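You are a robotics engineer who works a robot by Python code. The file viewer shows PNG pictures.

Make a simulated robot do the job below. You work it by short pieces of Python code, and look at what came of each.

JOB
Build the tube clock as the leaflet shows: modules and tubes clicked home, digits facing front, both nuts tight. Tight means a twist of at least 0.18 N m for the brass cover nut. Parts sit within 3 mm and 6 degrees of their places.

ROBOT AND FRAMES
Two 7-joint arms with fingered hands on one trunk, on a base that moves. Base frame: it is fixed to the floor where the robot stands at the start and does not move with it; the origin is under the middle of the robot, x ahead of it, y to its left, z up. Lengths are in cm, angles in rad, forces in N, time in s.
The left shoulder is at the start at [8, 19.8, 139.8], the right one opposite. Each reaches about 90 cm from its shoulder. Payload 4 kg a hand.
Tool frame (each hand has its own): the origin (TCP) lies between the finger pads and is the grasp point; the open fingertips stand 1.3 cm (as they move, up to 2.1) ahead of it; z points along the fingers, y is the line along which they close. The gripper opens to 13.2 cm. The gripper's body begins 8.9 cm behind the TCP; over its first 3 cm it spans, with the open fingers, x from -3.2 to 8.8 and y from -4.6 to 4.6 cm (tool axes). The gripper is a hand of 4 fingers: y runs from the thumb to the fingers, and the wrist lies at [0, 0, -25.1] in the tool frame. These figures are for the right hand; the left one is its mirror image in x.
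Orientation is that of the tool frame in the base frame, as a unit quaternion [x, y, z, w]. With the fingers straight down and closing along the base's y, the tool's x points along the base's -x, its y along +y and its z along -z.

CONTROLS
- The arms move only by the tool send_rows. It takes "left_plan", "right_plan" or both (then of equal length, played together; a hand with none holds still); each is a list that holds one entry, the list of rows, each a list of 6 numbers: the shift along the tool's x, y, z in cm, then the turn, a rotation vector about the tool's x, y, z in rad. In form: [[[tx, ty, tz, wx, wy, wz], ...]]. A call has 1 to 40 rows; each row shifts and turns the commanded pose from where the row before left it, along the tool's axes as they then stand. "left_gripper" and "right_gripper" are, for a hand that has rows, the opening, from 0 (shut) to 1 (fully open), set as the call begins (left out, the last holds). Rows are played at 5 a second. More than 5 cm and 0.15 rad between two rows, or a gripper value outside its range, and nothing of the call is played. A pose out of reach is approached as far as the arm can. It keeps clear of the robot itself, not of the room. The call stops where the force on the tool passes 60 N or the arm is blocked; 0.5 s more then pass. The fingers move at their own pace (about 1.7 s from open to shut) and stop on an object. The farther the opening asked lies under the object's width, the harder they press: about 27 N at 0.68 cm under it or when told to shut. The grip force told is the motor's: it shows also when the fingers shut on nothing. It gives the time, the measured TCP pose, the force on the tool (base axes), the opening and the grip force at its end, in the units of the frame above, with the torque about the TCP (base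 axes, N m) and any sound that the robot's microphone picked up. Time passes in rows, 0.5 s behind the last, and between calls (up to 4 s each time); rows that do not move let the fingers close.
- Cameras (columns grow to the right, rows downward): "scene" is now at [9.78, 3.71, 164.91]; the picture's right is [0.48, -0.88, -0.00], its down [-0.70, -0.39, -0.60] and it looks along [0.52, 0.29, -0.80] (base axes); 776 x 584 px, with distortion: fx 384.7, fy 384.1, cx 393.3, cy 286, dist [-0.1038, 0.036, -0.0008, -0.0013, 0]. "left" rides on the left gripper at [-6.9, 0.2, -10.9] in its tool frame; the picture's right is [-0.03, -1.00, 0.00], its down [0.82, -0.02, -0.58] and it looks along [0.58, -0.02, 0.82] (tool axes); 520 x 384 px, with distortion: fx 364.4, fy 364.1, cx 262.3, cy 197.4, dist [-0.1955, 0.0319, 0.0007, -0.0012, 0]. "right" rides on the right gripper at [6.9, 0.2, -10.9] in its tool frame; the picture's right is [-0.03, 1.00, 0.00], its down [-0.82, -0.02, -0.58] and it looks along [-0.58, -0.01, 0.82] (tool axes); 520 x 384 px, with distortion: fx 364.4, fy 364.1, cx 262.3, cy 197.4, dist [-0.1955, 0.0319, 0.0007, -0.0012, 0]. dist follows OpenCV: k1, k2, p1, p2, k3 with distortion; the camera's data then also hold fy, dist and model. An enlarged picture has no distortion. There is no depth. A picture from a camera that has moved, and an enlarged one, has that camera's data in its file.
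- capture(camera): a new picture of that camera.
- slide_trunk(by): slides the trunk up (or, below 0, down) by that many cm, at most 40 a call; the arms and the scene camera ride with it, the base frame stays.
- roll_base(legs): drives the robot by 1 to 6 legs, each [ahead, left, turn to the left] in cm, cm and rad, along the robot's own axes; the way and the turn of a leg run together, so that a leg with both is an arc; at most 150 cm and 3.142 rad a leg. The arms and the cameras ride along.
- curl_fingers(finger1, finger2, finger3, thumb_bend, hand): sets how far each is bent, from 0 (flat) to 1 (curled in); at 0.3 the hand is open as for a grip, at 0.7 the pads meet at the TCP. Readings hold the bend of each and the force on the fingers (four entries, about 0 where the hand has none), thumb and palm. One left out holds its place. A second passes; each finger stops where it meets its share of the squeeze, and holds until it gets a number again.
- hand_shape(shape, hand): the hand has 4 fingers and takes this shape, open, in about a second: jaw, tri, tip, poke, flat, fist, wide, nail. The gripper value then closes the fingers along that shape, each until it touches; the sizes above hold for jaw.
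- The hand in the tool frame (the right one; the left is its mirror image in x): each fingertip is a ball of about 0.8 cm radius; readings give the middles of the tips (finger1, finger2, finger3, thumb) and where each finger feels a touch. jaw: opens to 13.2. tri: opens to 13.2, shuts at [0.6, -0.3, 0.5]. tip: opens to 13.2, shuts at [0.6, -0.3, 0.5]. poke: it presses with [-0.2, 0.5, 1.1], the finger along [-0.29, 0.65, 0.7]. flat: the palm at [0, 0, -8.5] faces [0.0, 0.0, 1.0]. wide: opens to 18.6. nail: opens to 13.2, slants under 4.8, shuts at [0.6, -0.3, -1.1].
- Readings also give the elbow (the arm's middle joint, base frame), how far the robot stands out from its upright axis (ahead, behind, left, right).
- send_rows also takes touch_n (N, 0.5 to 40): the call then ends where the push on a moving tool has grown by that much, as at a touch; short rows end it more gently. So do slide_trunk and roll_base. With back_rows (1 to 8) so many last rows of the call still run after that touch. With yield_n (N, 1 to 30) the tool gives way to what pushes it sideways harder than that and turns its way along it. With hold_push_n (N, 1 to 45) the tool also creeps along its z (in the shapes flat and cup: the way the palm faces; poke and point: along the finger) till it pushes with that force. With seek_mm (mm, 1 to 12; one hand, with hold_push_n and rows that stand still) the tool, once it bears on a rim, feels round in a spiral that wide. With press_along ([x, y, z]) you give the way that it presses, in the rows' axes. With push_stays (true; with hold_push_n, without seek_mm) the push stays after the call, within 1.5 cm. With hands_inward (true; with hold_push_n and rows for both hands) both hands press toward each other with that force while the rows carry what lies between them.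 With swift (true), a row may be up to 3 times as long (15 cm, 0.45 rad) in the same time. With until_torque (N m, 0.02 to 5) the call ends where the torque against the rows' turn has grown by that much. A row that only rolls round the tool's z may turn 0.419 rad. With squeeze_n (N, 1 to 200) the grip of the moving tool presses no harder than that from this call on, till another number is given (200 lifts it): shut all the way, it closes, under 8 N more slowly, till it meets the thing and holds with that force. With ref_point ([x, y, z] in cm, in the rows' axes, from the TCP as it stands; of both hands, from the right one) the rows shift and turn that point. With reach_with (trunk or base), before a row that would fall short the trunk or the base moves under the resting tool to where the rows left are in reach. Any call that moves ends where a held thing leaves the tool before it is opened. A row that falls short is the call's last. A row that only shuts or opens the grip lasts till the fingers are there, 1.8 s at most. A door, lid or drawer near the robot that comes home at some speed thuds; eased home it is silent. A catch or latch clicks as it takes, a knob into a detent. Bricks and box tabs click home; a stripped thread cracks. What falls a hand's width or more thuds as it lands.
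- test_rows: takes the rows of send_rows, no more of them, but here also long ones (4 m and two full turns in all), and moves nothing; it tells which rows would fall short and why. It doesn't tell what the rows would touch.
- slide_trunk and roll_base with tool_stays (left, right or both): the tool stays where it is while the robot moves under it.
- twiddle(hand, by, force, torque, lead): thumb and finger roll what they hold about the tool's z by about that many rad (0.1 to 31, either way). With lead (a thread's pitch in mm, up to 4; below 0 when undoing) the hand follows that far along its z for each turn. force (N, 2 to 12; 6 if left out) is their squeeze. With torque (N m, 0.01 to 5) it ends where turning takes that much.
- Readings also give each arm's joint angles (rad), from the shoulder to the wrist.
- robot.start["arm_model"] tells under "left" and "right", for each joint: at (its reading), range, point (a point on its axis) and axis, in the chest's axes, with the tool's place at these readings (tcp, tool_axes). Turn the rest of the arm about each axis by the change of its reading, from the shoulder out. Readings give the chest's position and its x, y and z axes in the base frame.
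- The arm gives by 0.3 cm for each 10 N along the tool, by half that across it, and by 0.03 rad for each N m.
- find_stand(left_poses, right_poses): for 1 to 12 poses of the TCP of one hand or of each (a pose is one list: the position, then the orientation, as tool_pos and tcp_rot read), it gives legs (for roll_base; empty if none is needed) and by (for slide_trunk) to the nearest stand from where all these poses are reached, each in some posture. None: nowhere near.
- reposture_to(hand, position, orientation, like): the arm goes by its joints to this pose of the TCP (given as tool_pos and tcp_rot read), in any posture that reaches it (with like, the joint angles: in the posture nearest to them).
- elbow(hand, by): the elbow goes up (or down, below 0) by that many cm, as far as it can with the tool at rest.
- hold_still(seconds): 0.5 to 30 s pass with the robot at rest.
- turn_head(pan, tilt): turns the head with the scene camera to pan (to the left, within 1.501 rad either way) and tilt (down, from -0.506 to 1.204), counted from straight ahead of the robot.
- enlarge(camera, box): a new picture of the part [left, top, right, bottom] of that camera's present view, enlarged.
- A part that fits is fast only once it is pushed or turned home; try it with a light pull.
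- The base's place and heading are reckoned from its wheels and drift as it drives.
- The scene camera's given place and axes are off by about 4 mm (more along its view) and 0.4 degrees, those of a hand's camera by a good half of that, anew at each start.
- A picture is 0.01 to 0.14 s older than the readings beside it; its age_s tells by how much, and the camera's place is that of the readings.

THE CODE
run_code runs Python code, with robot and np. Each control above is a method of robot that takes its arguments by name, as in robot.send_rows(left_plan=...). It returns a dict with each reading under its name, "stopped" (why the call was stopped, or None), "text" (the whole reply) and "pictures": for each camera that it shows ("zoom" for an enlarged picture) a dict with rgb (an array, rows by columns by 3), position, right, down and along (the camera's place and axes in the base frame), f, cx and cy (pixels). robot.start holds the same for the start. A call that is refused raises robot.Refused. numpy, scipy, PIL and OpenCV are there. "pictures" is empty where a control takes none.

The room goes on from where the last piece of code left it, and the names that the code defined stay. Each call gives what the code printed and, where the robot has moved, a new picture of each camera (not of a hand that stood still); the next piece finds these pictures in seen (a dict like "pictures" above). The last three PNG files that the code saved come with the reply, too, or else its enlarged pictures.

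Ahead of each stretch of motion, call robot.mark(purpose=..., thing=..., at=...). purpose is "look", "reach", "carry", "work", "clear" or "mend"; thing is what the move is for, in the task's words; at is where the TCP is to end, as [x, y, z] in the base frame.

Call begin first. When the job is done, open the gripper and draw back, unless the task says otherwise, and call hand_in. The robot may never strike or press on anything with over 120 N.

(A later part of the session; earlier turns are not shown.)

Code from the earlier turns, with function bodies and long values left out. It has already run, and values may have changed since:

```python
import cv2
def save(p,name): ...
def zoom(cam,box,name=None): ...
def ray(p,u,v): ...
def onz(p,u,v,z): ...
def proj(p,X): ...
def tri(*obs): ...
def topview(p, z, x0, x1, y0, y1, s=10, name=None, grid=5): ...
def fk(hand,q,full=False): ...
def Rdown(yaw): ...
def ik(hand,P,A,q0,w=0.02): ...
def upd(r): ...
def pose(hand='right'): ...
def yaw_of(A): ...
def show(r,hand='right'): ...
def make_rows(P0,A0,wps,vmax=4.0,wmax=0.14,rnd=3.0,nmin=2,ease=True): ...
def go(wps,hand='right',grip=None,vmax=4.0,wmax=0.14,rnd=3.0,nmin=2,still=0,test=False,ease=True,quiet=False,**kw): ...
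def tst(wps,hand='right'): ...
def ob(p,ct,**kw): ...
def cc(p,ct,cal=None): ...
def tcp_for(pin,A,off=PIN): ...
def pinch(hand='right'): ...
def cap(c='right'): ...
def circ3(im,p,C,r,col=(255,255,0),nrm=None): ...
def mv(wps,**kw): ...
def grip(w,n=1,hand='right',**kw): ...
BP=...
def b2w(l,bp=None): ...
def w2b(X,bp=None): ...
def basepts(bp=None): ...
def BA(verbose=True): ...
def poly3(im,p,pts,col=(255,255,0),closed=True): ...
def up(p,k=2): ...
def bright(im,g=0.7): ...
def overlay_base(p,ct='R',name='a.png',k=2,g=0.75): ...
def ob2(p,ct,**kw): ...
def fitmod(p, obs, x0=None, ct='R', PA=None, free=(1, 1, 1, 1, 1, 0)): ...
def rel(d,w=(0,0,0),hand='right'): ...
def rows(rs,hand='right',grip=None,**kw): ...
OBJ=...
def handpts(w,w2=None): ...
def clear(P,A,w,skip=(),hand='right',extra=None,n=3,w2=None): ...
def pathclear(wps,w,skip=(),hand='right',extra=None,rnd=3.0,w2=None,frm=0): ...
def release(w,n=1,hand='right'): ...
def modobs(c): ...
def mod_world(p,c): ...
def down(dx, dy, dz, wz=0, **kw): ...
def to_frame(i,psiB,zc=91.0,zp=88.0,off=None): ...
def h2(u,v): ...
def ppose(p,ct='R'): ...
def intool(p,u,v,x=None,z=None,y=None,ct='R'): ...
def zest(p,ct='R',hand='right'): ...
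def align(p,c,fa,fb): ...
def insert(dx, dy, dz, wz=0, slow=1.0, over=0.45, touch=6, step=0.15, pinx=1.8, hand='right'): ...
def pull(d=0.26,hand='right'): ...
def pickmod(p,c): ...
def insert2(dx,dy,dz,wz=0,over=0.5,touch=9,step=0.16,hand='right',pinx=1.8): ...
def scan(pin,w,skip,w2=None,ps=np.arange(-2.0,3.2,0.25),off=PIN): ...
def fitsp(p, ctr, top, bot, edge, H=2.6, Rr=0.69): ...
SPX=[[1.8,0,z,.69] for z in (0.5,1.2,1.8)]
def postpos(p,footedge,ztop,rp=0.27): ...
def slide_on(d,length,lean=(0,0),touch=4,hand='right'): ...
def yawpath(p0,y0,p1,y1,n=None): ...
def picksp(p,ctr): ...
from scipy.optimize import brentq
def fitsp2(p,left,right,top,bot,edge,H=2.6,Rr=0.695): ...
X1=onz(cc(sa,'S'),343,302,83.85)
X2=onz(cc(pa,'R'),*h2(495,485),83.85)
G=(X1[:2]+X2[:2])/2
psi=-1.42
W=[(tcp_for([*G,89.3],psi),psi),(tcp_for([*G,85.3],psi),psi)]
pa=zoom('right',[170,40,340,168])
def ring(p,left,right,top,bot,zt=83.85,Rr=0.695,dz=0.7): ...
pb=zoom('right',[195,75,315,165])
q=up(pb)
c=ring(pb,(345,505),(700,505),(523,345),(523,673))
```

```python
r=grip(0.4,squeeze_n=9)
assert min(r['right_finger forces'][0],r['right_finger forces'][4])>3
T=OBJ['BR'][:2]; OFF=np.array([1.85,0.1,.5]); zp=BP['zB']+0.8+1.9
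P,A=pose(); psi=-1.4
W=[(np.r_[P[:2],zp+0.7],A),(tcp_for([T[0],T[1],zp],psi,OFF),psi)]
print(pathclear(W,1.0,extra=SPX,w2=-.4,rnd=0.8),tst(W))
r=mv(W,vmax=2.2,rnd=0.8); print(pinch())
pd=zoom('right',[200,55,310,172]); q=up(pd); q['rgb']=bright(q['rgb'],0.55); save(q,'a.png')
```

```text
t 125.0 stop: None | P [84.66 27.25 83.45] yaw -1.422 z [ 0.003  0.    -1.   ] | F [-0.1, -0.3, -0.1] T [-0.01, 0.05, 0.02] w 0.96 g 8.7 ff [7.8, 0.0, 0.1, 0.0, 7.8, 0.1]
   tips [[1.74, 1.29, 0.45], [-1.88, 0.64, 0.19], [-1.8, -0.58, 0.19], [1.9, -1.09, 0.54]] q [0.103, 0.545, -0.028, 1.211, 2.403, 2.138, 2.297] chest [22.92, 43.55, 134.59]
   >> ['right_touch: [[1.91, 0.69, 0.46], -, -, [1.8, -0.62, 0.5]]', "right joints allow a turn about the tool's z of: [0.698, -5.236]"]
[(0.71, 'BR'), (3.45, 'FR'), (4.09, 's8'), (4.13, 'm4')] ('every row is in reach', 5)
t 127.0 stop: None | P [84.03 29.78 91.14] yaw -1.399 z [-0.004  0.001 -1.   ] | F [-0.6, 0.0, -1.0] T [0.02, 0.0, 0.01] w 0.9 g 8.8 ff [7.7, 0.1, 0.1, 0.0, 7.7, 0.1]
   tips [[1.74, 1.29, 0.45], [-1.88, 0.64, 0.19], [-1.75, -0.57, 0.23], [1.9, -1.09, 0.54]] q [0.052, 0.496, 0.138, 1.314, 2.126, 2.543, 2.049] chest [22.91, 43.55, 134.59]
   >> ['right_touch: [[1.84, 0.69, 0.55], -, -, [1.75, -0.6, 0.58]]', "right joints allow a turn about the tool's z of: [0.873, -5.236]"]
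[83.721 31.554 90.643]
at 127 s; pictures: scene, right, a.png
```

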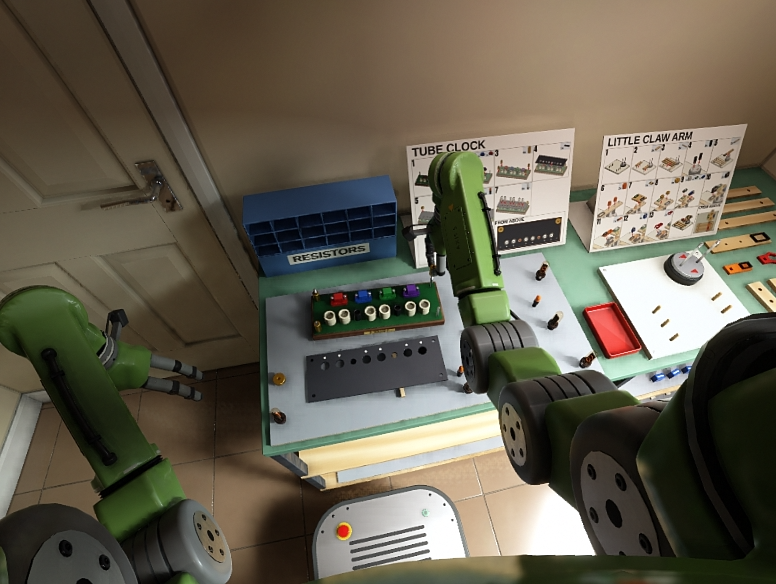

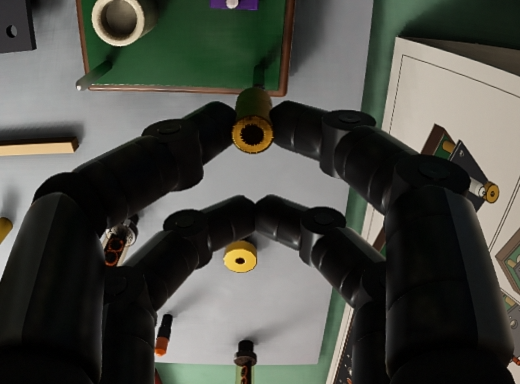

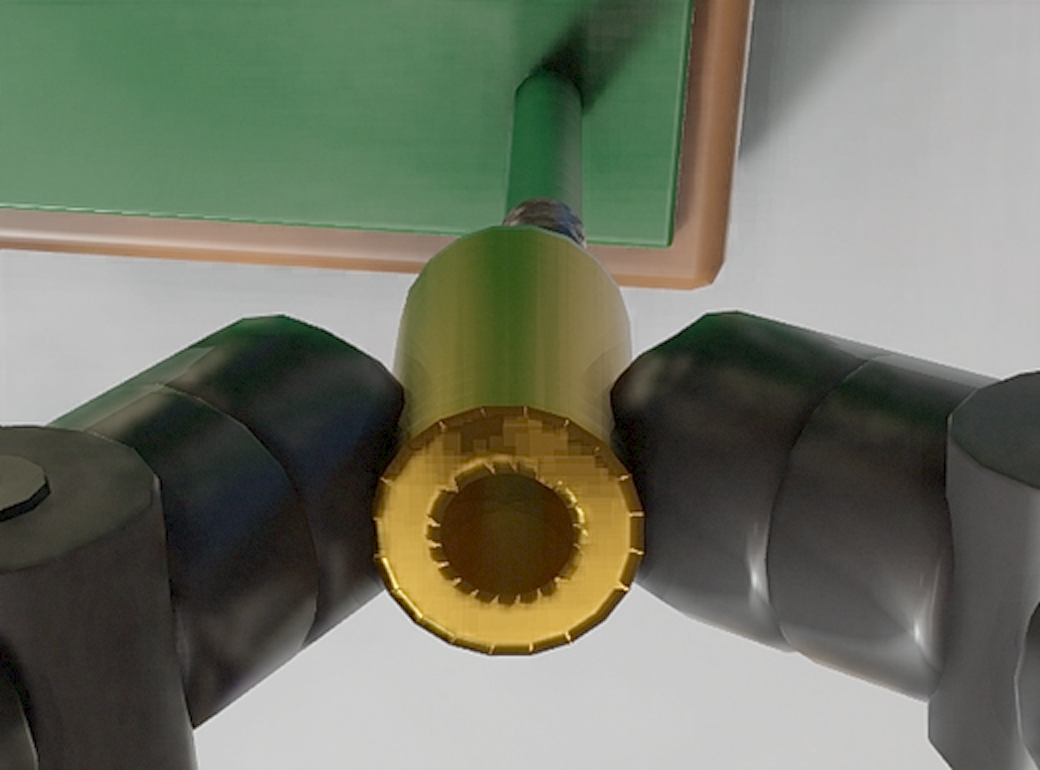

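```python
c,e=fitsp2(pd,(373,528),(645,528),(510,405),(510,657),(517,225))
t=postpos(pd,(549,70),BP['zB'])
print(intool(pd,*h2(543,235),z=4.3)); d=t-e; print(d)
```

```text
top [ 1.775  0.052 -0.177] bottom [1.832 0.072 2.423] len 1.4052776903366186
foot [1.755 0.201 7.74 ] top [1.753 0.189 3.259]
[1.847 0.182 4.3  ]
[-0.08   0.116  0.836]
at 127 s; pictures: none, as the robot has not moved
```

```python
robot.mark(purpose='carry',thing='spacer',at=tcp_for([T[0],T[1],85.35],psi,OFF).tolist())
r=slide_on([-0.06,0.08,0.83],BP['zB']-BP['zb'],lean=(0.03,0.0))
ph=zoom('right',[190,30,320,200],'a.png')
```

```text
t 131.6 stop: stopped in row 19 (right hand): the force on the tool changed by as much as was asked; the commanded pose now lies on the row's line, as far along as the tool got | P [84.22 29.76 85.82] yaw -1.399 z [-0.004  0.001 -1.   ] | F [0.4, 0.6, 1.6] T [0.05, 0.01, 0.03] w 0.89 g 9.4 ff [8.4, 0.1, 0.0, 0.0, 8.3, 0.0]
   tips [[1.76, 1.18, 0.51], [-1.88, 0.64, 0.19], [-1.75, -0.57, 0.23], [1.9, -1.09, 0.54]] q [0.054, 0.524, 0.021, 1.253, 2.33, 2.26, 2.25] chest [22.89, 43.58, 134.59]
   >> ['right_touch: [[1.9, 0.72, 0.53], -, -, [1.76, -0.63, 0.43]]', "right joints allow a turn about the tool's z of: [0.698, -5.411]", "stopped in row 19 (right hand): the force on the tool changed by as much as was asked; the commanded pose now lies on the row's line, as far along as the tool got"]
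at 132 s; pictures: scene, right, a.png
```

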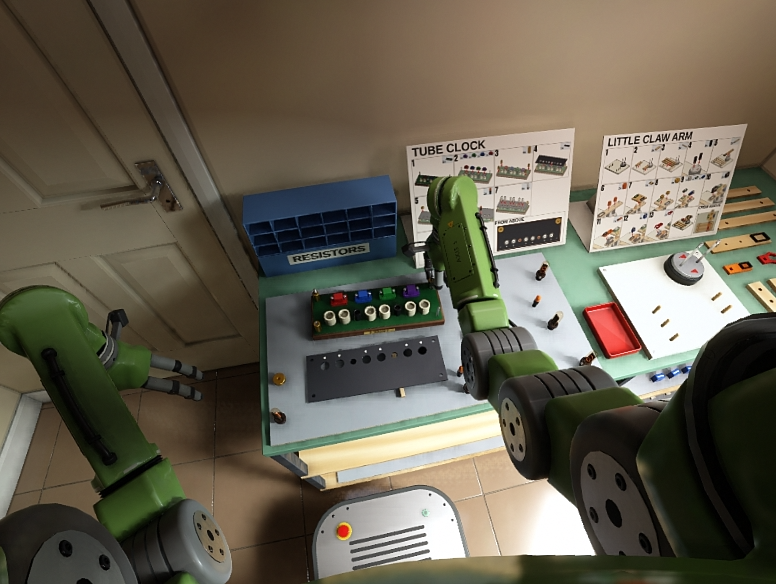

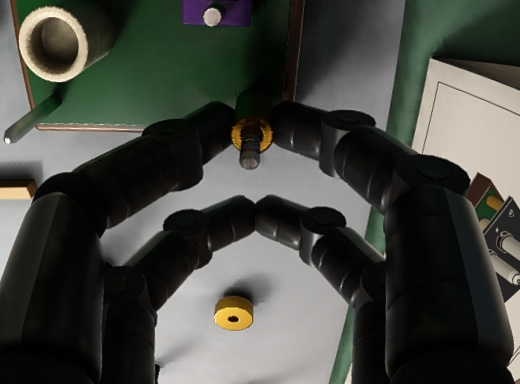

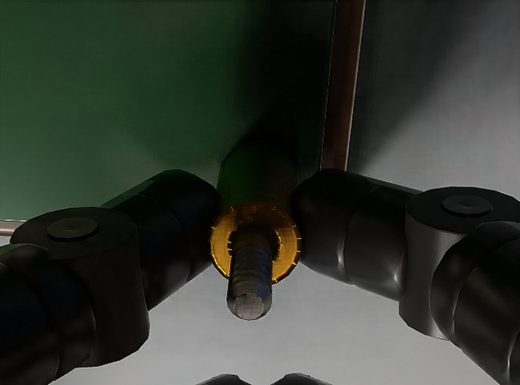

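```python
th_=zoom('right',[225,105,285,175]); q=up(th_); q['rgb']=bright(q['rgb'],0.45); save(q,'b.png')
OBJ['BRs']=(*OBJ['BR'][:2],.7,86.05)
psi=-1.7; G=np.array(OBJ['sp1'][:2])+[0.05,-0.05]; P,A=pose()
W=[(P+[0,0,5.2],A),(tcp_for([*G,90.5],psi),psi),(tcp_for([*G,85.3],psi),psi)]
print(pathclear(W,2.3,skip=['BRs'],rnd=2.2),tst(W))
robot.mark(purpose='clear',thing='spacer',at=(P+[0,0,5.2]).tolist())
r=release(2.3)
robot.mark(purpose='reach',thing='spacer',at=tcp_for([*G,83.15],psi).tolist())
r=mv(W,rnd=2.2); print(pinch())
pa=zoom('right',[190,50,320,148]); save(up(pa),'a.png')
```

```text
[(0.72, 'BR'), (0.93, 'sp1'), (1.25, 'T3'), (2.65, 'm4')] ('every row is in reach', 10)
t 132.9 stop: None | P [84.06 29.83 85.68] yaw -1.399 z [-0.004  0.001 -1.   ] | F [0.9, 0.0, -0.7] T [0.01, 0.01, -0.01] w 2.24 g 0.0 ff [0.1, 0.0, 0.1, 0.1, 0.0, 0.0]
   tips [[1.73, 1.9, 0.56], [-1.81, 1.83, 0.48], [-1.83, -1.76, 0.46], [1.88, -1.91, 0.48]] q [0.054, 0.524, 0.021, 1.253, 2.33, 2.257, 2.251] chest [22.91, 43.56, 134.59]
   >> ["right joints allow a turn about the tool's z of: [0.698, -5.411]"]
t 135.6 stop: None | P [64.09 14.26 85.71] yaw -1.700 z [ 0.004 -0.002 -1.   ] | F [0.0, 0.4, -0.1] T [0.02, 0.01, -0.01] w 2.26 g 0.0 ff [0.0, 0.0, 0.1, 0.1, 0.0, 0.1]
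   tips [[1.73, 1.9, 0.56], [-1.79, 1.95, 0.46], [-1.83, -1.95, 0.5], [1.88, -1.91, 0.48]] q [0.487, -0.201, 0.351, 1.829, 2.08, 2.599, 1.866] chest [22.83, 43.44, 134.79]
   >> ["right joints allow a turn about the tool's z of: [1.047, -4.189]"]
[64.323 16.044 85.208]
at 136 s; pictures: scene, right, b.png, a.png
```

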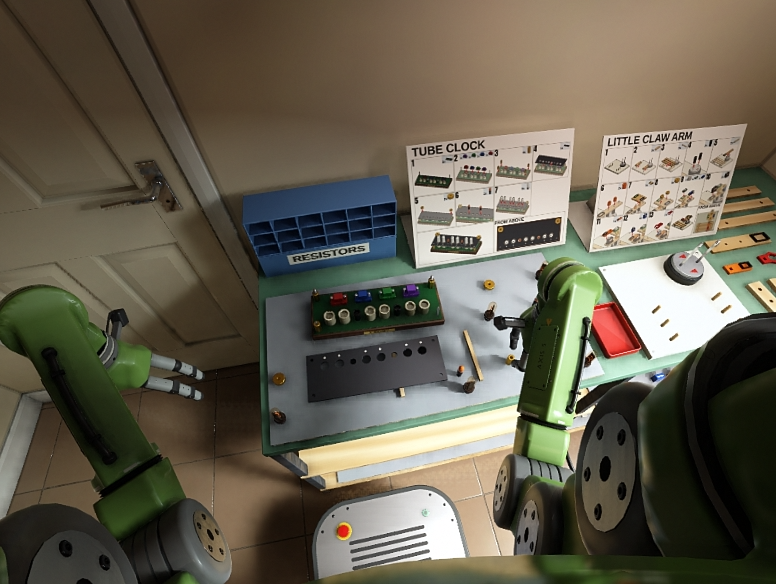

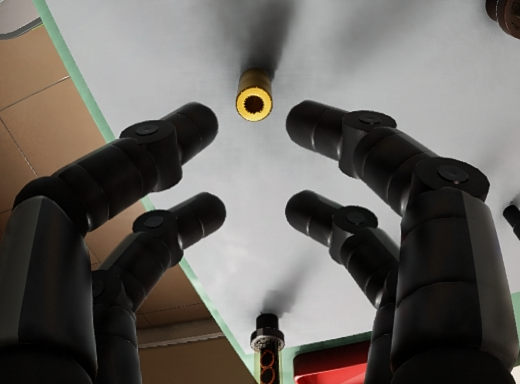

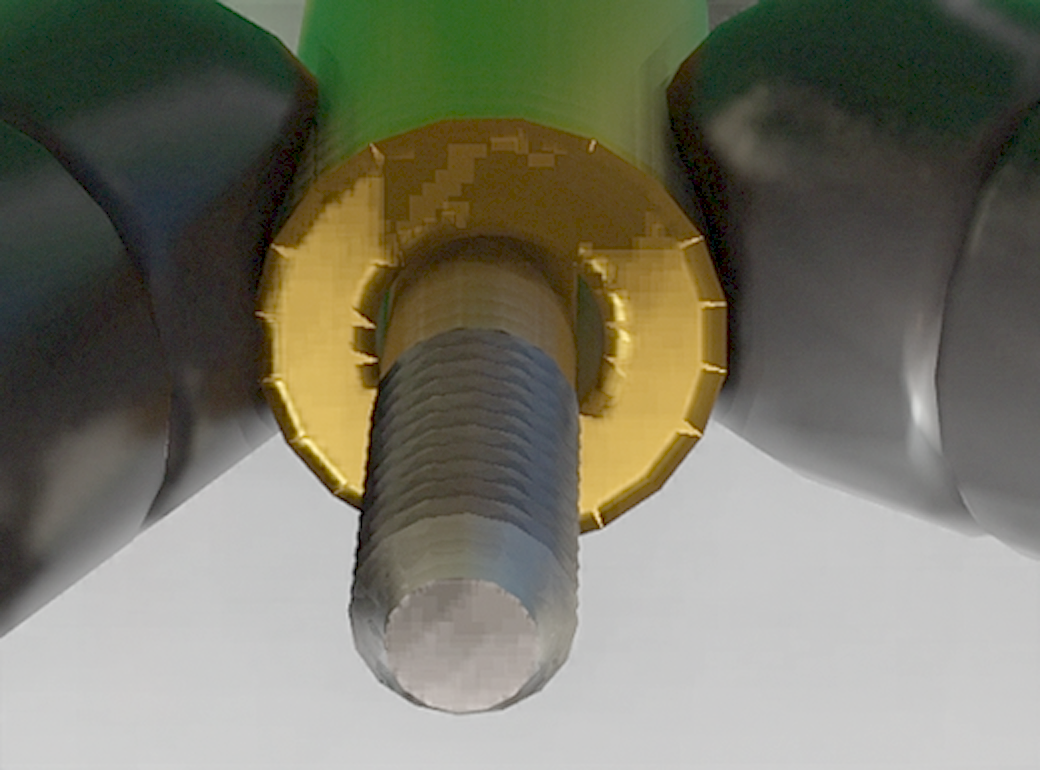

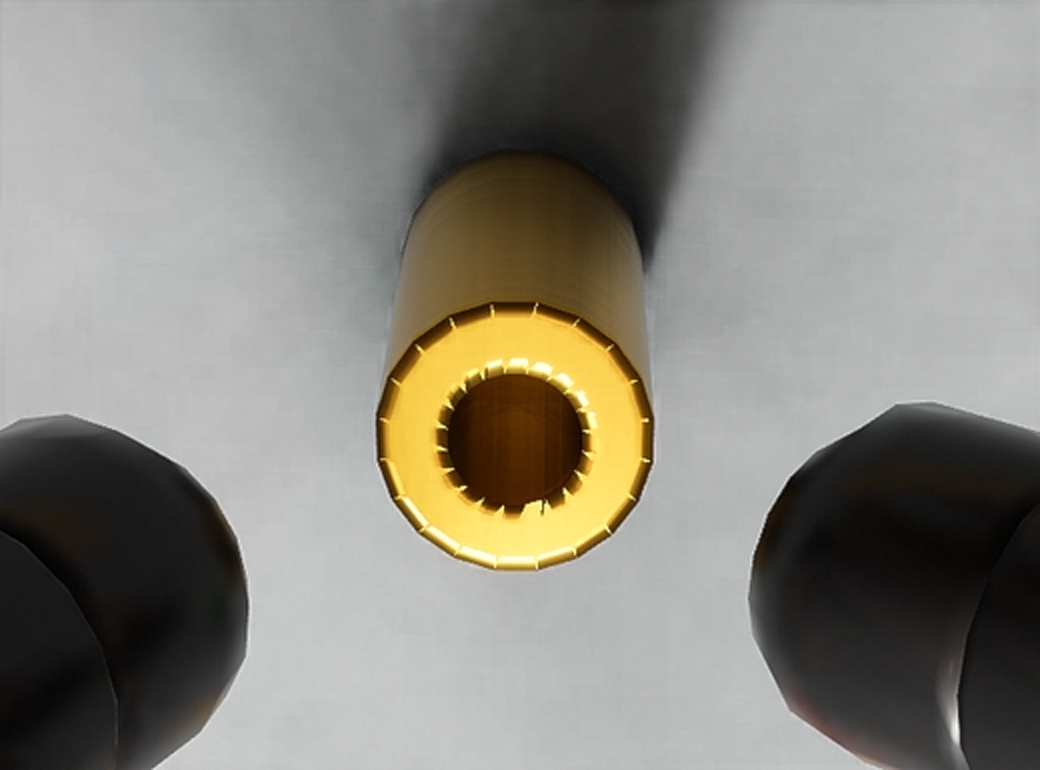

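```python
zt_=brentq(lambda z:np.linalg.norm(intool(th_,*h2(386,643),z=z)-intool(th_,*h2(540,643),z=z))-0.4,-5,3)
ax=intool(th_,*h2(463,643),z=zt_); print('post top',ax,zest(th_)-BP['zB'])
ax=intool(th_,*h2(463,643),z=zest(th_)-BP['zB'])
g=cv2.cvtColor(up(th_)['rgb'],cv2.COLOR_RGB2GRAY).astype(float)[320:530,455:485].mean(1)
from scipy.signal import find_peaks
pk,_=find_peaks(-g,prominence=1.0,distance=10); print(pk+320)
print([round(intool(th_,*h2(470,v),x=ax[0]+0.3)[2],3) for v in pk+320], intool(th_,*h2(475,328),x=ax[0]+0.3),intool(th_,*h2(480,235),x=ax[0]+0.27))
c=ring(pa,(376,437),(656,435),(516,302),(516,572))
r=down(c[0]-1.83,c[1]-0.07,c[2]+0.68-0.45)
pb=zoom('right',[195,75,315,165]); q=up(pb); q['rgb']=bright(q['rgb'],0.7); save(q,'a.png')
```

```text
post top [ 1.778 -0.002 -2.024] -2.1718049336718224
[329 342 357 373 390 406 423 441 458 477 493 511]
[np.float64(-0.955), np.float64(-1.038), np.float64(-1.132), np.float64(-1.231), np.float64(-1.334), np.float64(-1.43), np.float64(-1.53), np.float64(-1.635), np.float64(-1.732), np.float64(-1.838), np.float64(-1.927), np.float64(-2.025)] [ 2.162  0.018 -0.95 ] [ 2.132  0.012 -0.26 ]
z by size 2.00 by height 1.94 [2.011 0.056 1.972]
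t 136.6 stop: None | P [64.2  14.64 83.54] yaw -1.700 z [ 0.003 -0.    -1.   ] | F [0.4, 0.3, 0.9] T [0.01, 0.01, -0.03] w 2.26 g 0.1 ff [0.0, 0.0, 0.0, 0.1, 0.0, 0.0]
   tips [[1.73, 1.9, 0.56], [-1.79, 1.95, 0.46], [-1.83, -1.95, 0.5], [1.88, -1.91, 0.48]] q [0.475, -0.173, 0.269, 1.824, 2.176, 2.477, 1.974] chest [22.81, 43.43, 134.78]
   >> ["right joints allow a turn about the tool's z of: [1.047, -5.236]"]
at 137 s; pictures: scene, right, a.png
```

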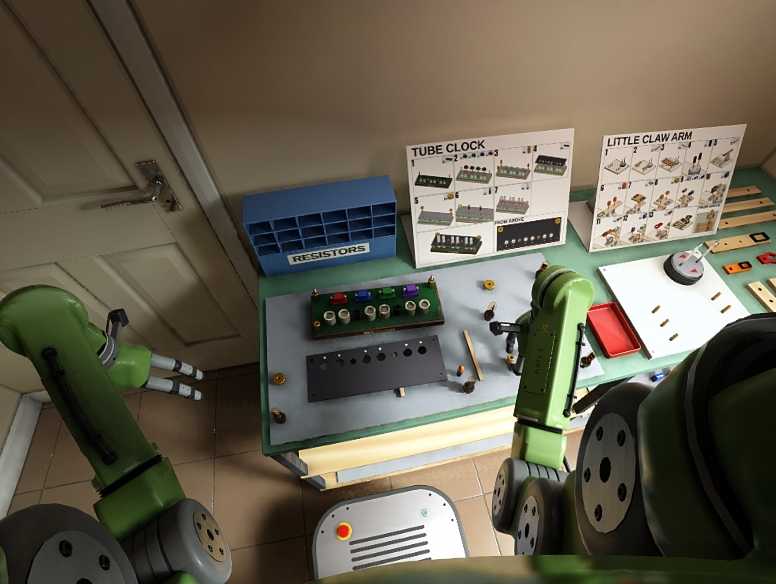

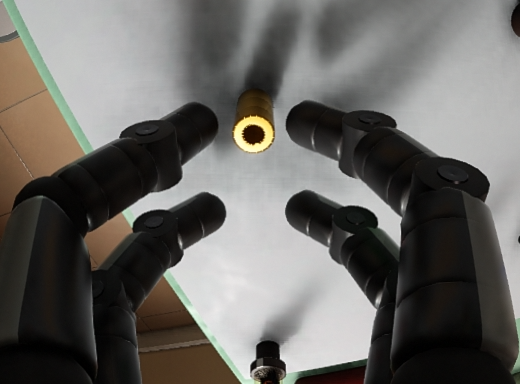

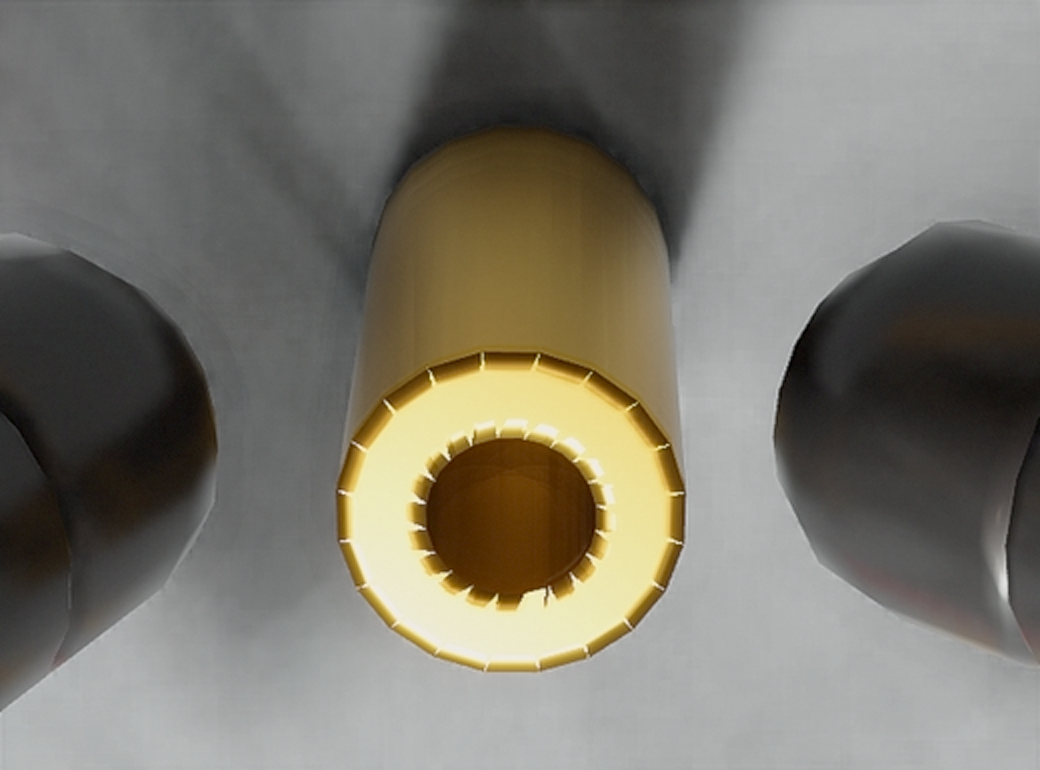

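```python
c=ring(pb,(337,515),(685,515),(511,352),(511,673))
assert abs(c[0]-1.83)<0.13
r=grip(0.4,squeeze_n=9)
assert min(r['right_finger forces'][0],r['right_finger forces'][4])>3
OBJ.pop('sp1')
psi=-1.85; T=OBJ['FR'][:2]; OFF=np.array([1.8,0.08,.5]); zp=BP['zF']+0.8+1.9
P,A=pose()
W=[(np.r_[P[:2],91.3],A),(tcp_for([T[0],T[1],90.9],psi,OFF),psi),(tcp_for([T[0],T[1],zp],psi,OFF),psi)]
print(pathclear(W,1.0,extra=SPX,w2=-.4),tst(W),tst(W+[(tcp_for([T[0],T[1],85.3],psi,OFF),psi)]))
robot.mark(purpose='carry',thing='spacer',at=tcp_for([T[0],T[1],85.35],psi,OFF).tolist())
r=mv(W); print(pinch())
pd=zoom('right',[200,55,310,172]); q=up(pd); q['rgb']=bright(q['rgb'],0.55); save(q,'a.png')
```

```text
z by size 0.05 by height -0.21 [ 1.74   0.07  -0.077]
t 138.4 stop: stopped in row 1 (right hand): the held thing left the tool; the commanded pose is now the measured one | P [64.21 14.64 83.58] yaw -1.700 z [ 0.003 -0.    -1.   ] | F [-0.5, 0.4, -0.1] T [0.0, 0.0, -0.01] w 0.56 g 8.3 ff [0.1, 0.0, 0.0, 0.1, 0.0, 0.1]
   tips [[1.75, 0.54, 0.39], [-1.77, 0.64, 0.36], [-1.78, -0.72, 0.31], [1.97, -0.68, 0.4]] q [0.475, -0.173, 0.269, 1.824, 2.175, 2.478, 1.972] chest [22.81, 43.43, 134.78]
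   >> ["right joints allow a turn about the tool's z of: [1.047, -5.236]", 'stopped in row 1 (right hand): the held thing left the tool; the commanded pose is now the measured one']
Traceback (most recent call last):
  File "code95", line 5, in <module>
    assert min(r['right_finger forces'][0],r['right_finger forces'][4])>3
           ^^^^^^^^^^^^^^^^^^^^^^^^^^^^^^^^^^^^^^^^^^^^^^^^^^^^^^^^^^^^^^
AssertionError
at 139 s; pictures: scene, right
```

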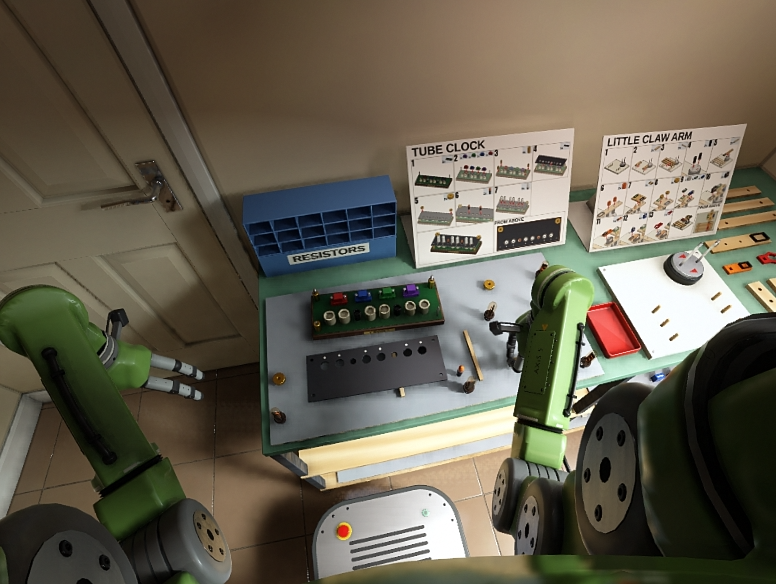

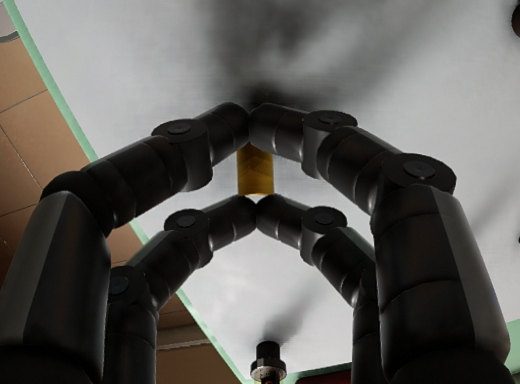

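```python
pa=zoom('right',[200,110,320,220]); q=up(pa); q['rgb']=bright(q['rgb'],0.55); save(q,'a.png')
sa=zoom('scene',[480,325,550,385],'b.png')
```

```text
at 139 s; pictures: a.png, b.png
```

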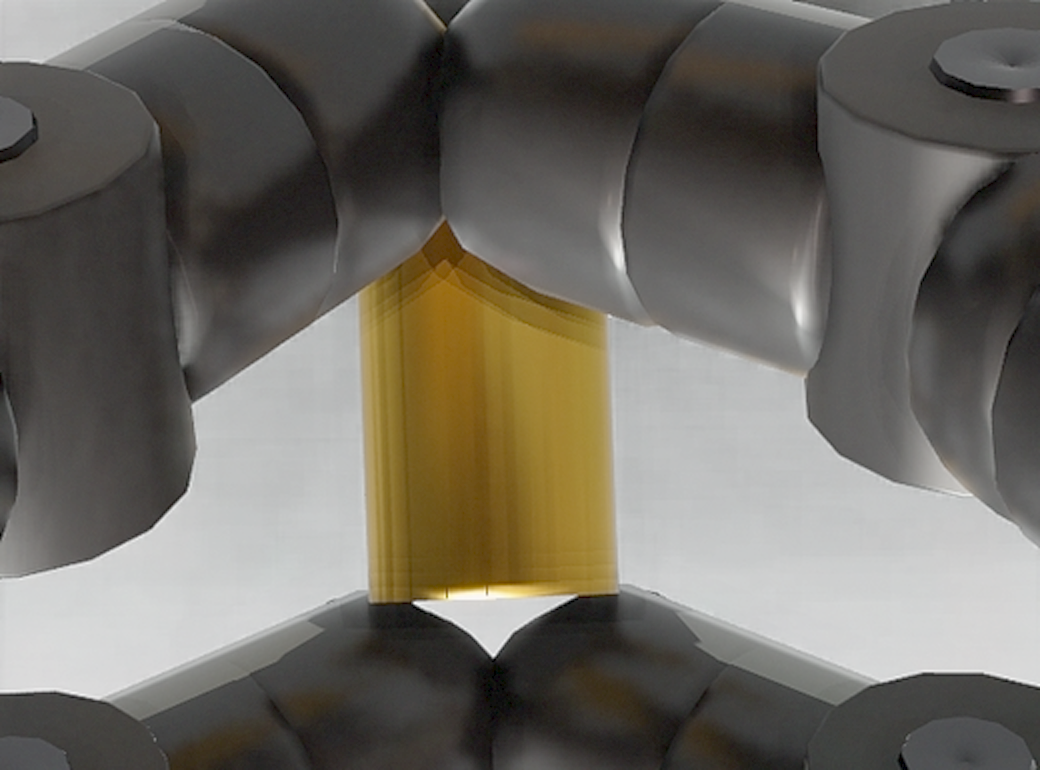

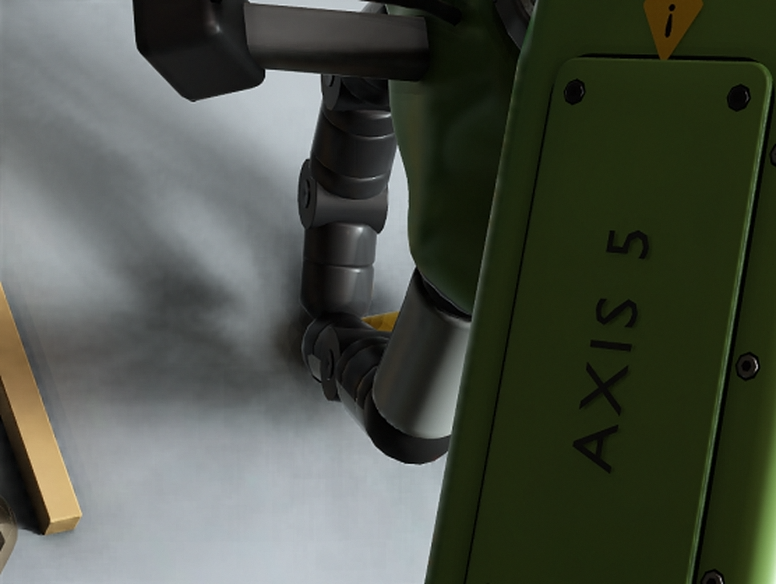

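```python
q=cc(pa,'R'); P,A=ppose(pa); print(P,zest(pa),pa['f'])
def tray(p,u,v):
    P,A=ppose(p); o,d=ray(cc(p,'R'),*h2(u,v)); return A.T@(o-P),A.T@d
for a,b in [((370,600),(618,592)),((365,470),(614,470)),((359,300),(608,315))]:
    o,d1=tray(pa,*a);o,d2=tray(pa,*b); ang=np.arccos(d1@d2); D=0.695/np.sin(ang/2); m=(d1+d2);m/=np.linalg.norm(m); print(D,o+m*D,np.degrees(np.arctan2(-m[0],m[2])))
pz=zoom('right',[225,165,290,213]); q=up(pz); q['rgb']=bright(q['rgb'],0.5); save(q,'a.png')
sz=zoom('scene',[502,348,532,372]); q=dict(sz); q['rgb']=bright(q['rgb'],0.6); save(q,'b.png')
```

```text
[64.27  14.819 83.776] 83.67796286842587 1255.0
14.082269786916529 [-1.158  0.029  0.648] 34.69061110901109
14.056633841823011 [-0.554  0.021  1.013] 31.81523438184564
14.11571863589464 [0.201 0.009 1.516] 28.13328610864923
at 139 s; pictures: a.png, b.png
```

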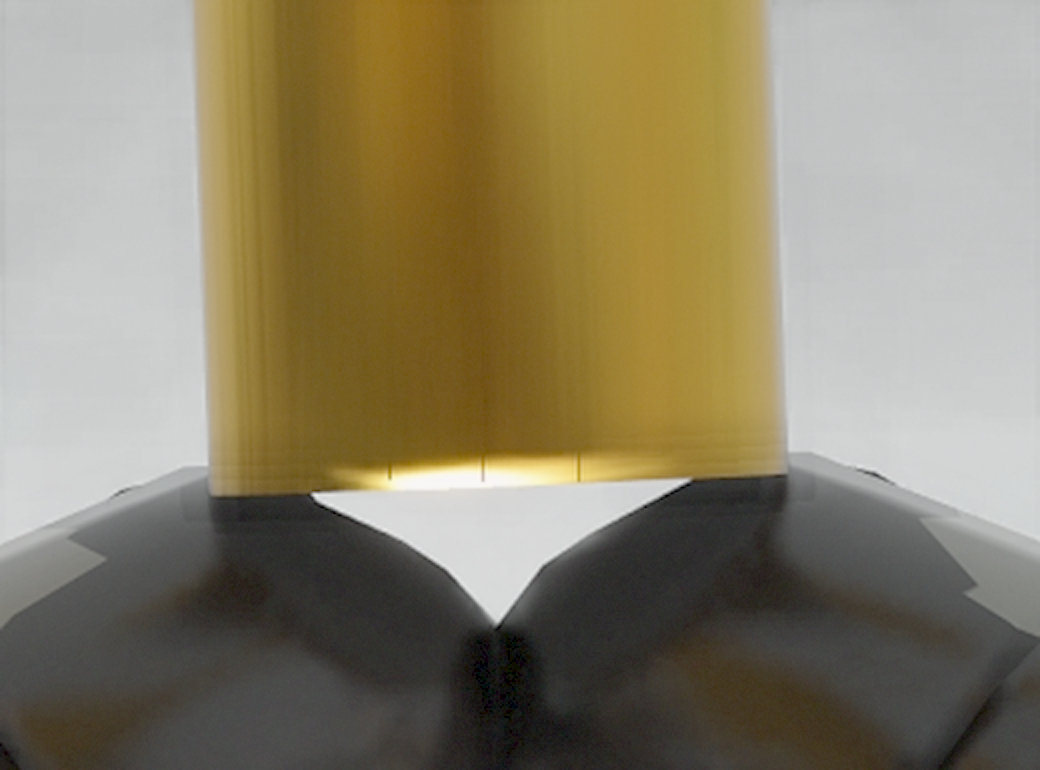

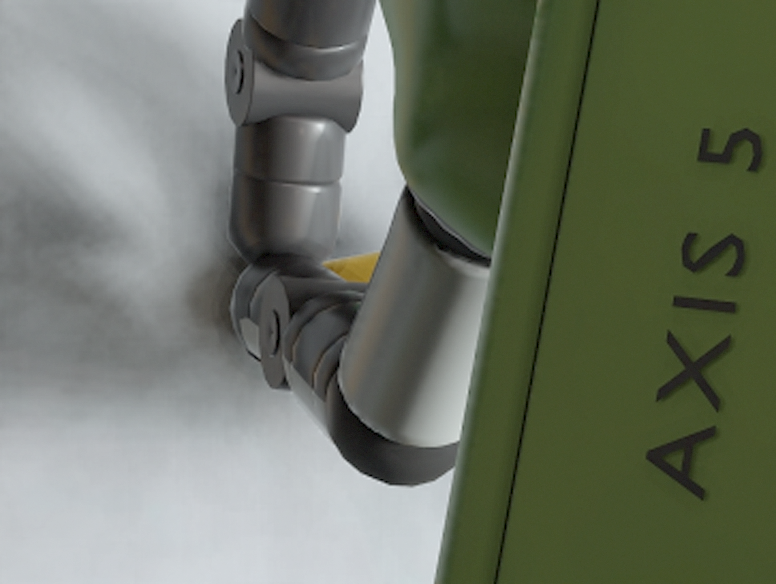

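```python
robot.mark(purpose='mend',thing='spacer',at=(pose()[0]+pose()[1]@np.array([1.65,0,-0.9])).tolist())
O=np.array([0.74,2.47]); B0=np.array([-1.8,0.33]); r0=np.linalg.norm(B0-O); e0=np.arctan2(O[1]-B0[1],O[0]-B0[0])
ts=np.linspace(0,1,11)[1:]; es=e0+(np.radians(73)-e0)*ts; rs_=r0-0.19*np.minimum(1,ts*2.2)
pts=np.r_[[B0],np.c_[O[0]-rs_*np.cos(es),O[1]-rs_*np.sin(es)]]; dd=np.diff(pts,axis=0); print(dd.T,pts[-1]-B0)
r=rows([[d[0],0,d[1],0,0,0] for d in dd],touch_n=6)
pa=zoom('right',[200,90,320,220]); q=up(pa); q['rgb']=bright(q['rgb'],0.55); save(q,'a.png')
```

```text
[[ 0.157  0.162  0.166  0.169  0.161  0.153  0.158  0.163  0.167  0.17 ]
 [-0.113 -0.103 -0.092 -0.08  -0.085 -0.095 -0.086 -0.077 -0.067 -0.057]] [ 1.624 -0.855]
t 140.9 stop: None | P [64.42 16.44 84.5 ] yaw -1.700 z [ 0.003 -0.003 -1.   ] | F [-0.3, -0.4, 0.6] T [-0.03, 0.02, 0.03] w 0.43 g 0.1 ff [0.0, 0.1, 1.5, 0.0, 0.0, 0.0]
   tips [[1.78, 1.0, 0.49], [-1.8, 0.91, 0.44], [-1.77, -1.02, 0.49], [1.84, -0.96, 0.52]] q [0.424, -0.185, 0.293, 1.838, 2.133, 2.531, 1.984] chest [22.79, 43.44, 134.79]
   >> ['right_touch: [-, -, [-1.53, -0.78, 1.2], -]', "right joints allow a turn about the tool's z of: [1.047, -5.236]"]
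at 141 s; pictures: scene, right, a.png
```

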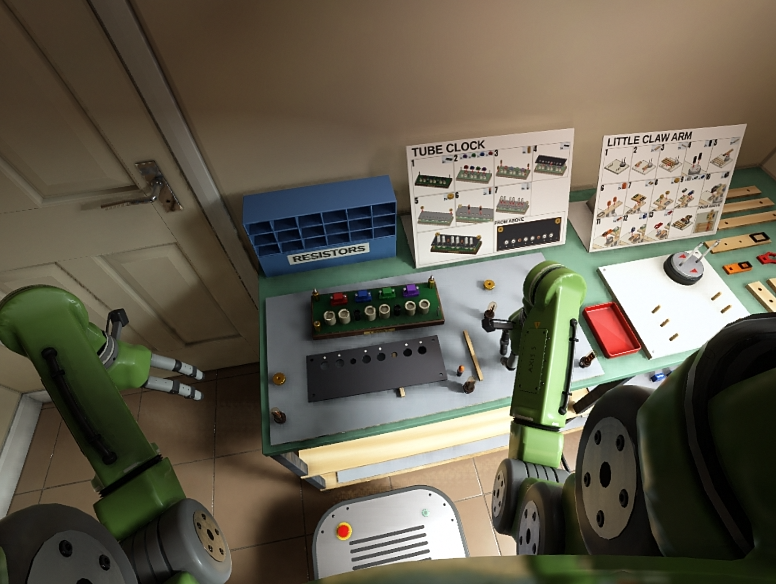

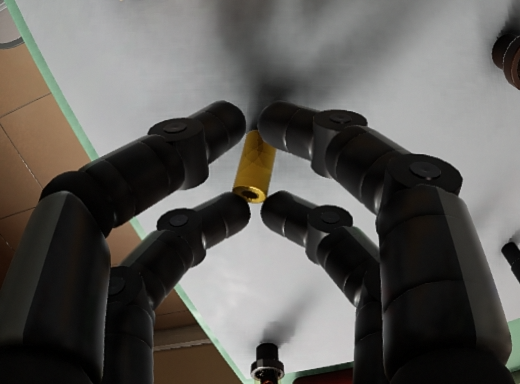

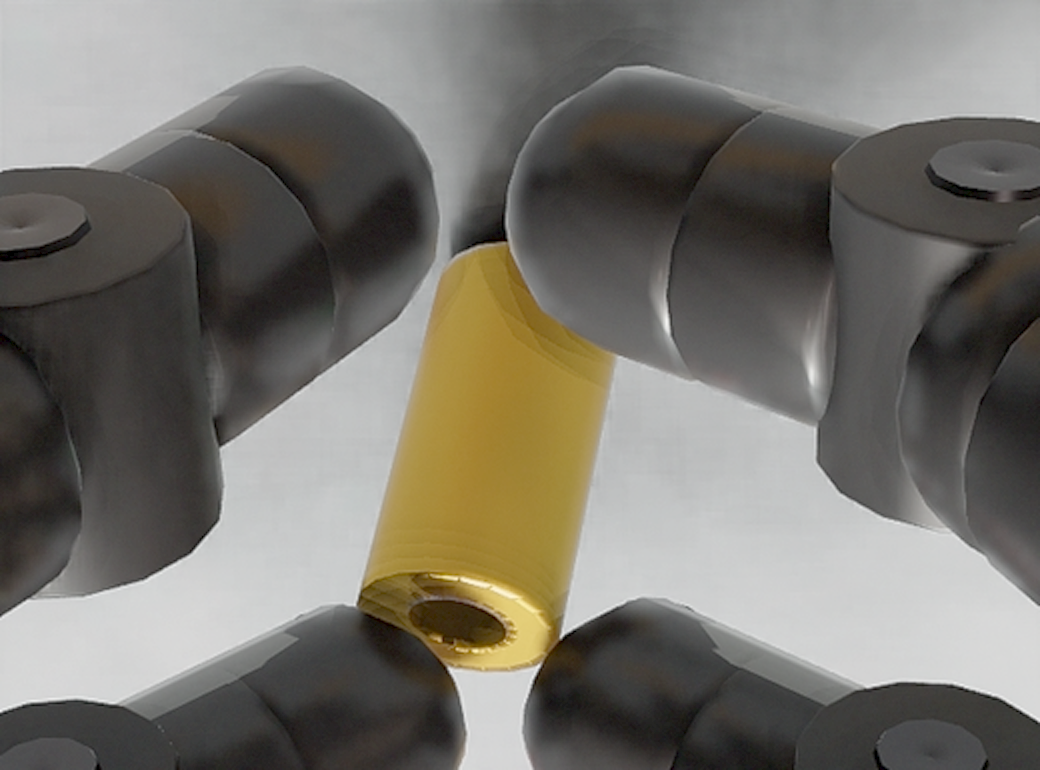

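```python
def cyl_from_edges(p,l1,l2,r1,r2,Rr=0.695):
    o,a=tray(p,*l1);_,b=tray(p,*l2);_,c=tray(p,*r1);_,d=tray(p,*r2)
    n1=np.cross(a,b);n1/=np.linalg.norm(n1);n2=np.cross(c,d);n2/=np.linalg.norm(n2)
    if n1@c<0:n1=-n1
    if n2@a<0:n2=-n2
    ax=np.cross(n1,n2);ax/=np.linalg.norm(ax)
    X=o+np.linalg.solve(np.array([n1,n2,ax]),[Rr,Rr,0]); return X,ax,o
X,ax,o=cyl_from_edges(pa,(358,600),(440,275),(562,635),(616,355))
_,d=tray(pa,460,621); s=np.linalg.lstsq(np.c_[ax,-d],o-X,rcond=None)[0]; E=X+ax*s[0]
if ax[2]>0: ax=-ax
print('end',E,'axis',ax,'elev',np.degrees(np.arcsin(-ax[2])),'base',E-2.6*ax,'mat z',zest(pa)-81.2)
```

```text
end [-1.218 -0.234  0.777] axis [-0.401 -0.181 -0.898] elev 63.89365925806371 base [-0.175  0.235  3.112] mat z 3.36725494724611
at 141 s; pictures: none, as the robot has not moved
```

```python
u=np.array([0.91,0.41])
r=rows([[*(u*.13),-.03,0,0,0],[*(u*.13),-.03,0,0,0],[*(u*.12),-.05,0,0,0],[*(u*.08),-.12,0,0,0],[0,0,-.3,0,0,0],[0,0,-.5,0,0,0],[0,0,-.3,0,0,0]])
pa=zoom('right',[200,90,320,220]); q=up(pa); q['rgb']=bright(q['rgb'],0.55); save(q,'a.png')
```

```text
t 142.5 stop: None | P [64.58 16.72 85.83] yaw -1.700 z [ 0.003 -0.    -1.   ] | F [0.3, 1.7, 0.0] T [-0.01, -0.03, 0.03] w 0.44 g 0.1 ff [0.0, 0.0, 0.0, 0.0, 0.0, 0.0]
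   tips [[1.78, 1.0, 0.49], [-1.8, 0.91, 0.44], [-1.77, -1.02, 0.49], [1.84, -0.96, 0.52]] q [0.41, -0.199, 0.344, 1.838, 2.068, 2.613, 1.932] chest [22.81, 43.44, 134.78]
   >> ["right joints allow a turn about the tool's z of: [1.047, -5.236]"]
at 143 s; pictures: scene, right, a.png
```

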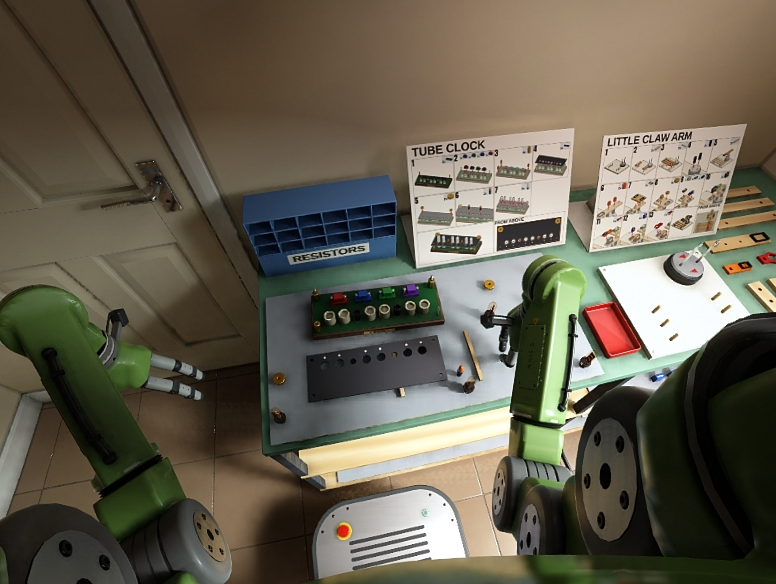

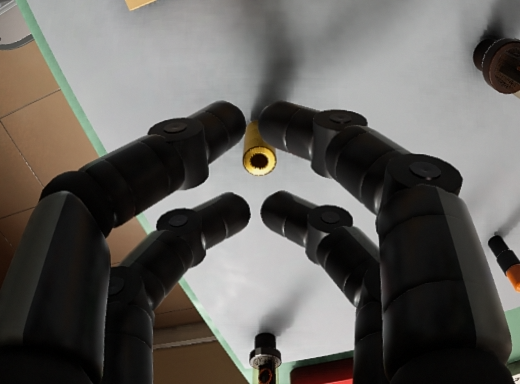

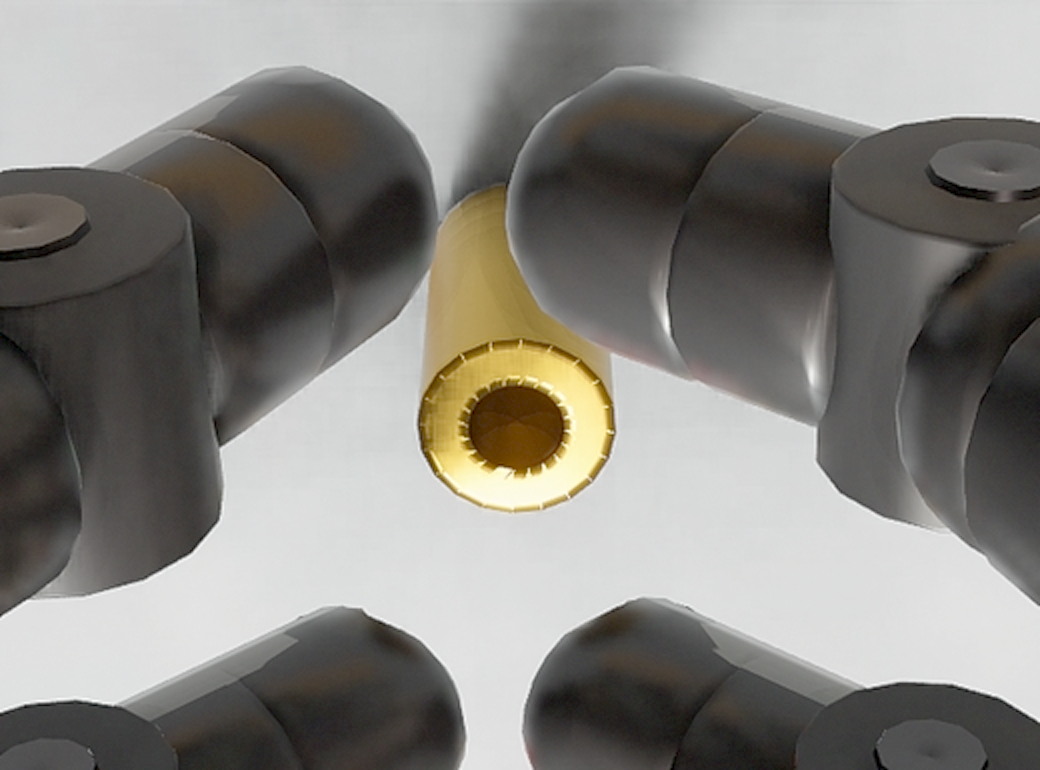

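```python
c=ring(pa,(417,427),(616,427),(517,339),(517,513))
dx,dy=c[0]-1.87,c[1]+0.0; dz=c[2]+0.85-0.5
r=rows([[dx*.2,dy*.2,0,0,0,0],[dx*.4,dy*.4,0,0,0,0],[dx*.3,dy*.3,.2,0,0,0],[dx*.1,dy*.1,(dz-.2)*.35,0,0,0],[0,0,(dz-.2)*.45,0,0,0],[0,0,(dz-.2)*.2,0,0,0]],grip=2.1)
pb=zoom('right',[180,75,330,175]); q=up(pb); q['rgb']=bright(q['rgb'],0.7); save(q,'a.png')
```

```text
z by size 2.00 by height 1.97 [-0.428  0.166  1.982]
t 144.0 stop: None | P [64.4  14.36 83.37] yaw -1.697 z [ 0.  0. -1.] | F [-0.3, -0.8, -0.2] T [-0.01, 0.01, 0.0] w 2.2 g 0.0 ff [0.0, 0.1, 0.0, 0.0, 0.1, 0.0]
   tips [[1.85, 1.95, 0.53], [-1.81, 1.85, 0.49], [-1.78, -1.81, 0.49], [1.94, -1.93, 0.47]] q [0.482, -0.155, 0.262, 1.808, 2.183, 2.468, 1.974] chest [22.81, 43.43, 134.78]
   >> ["right joints allow a turn about the tool's z of: [1.047, -5.236]"]
at 144 s; pictures: scene, right, a.png
```

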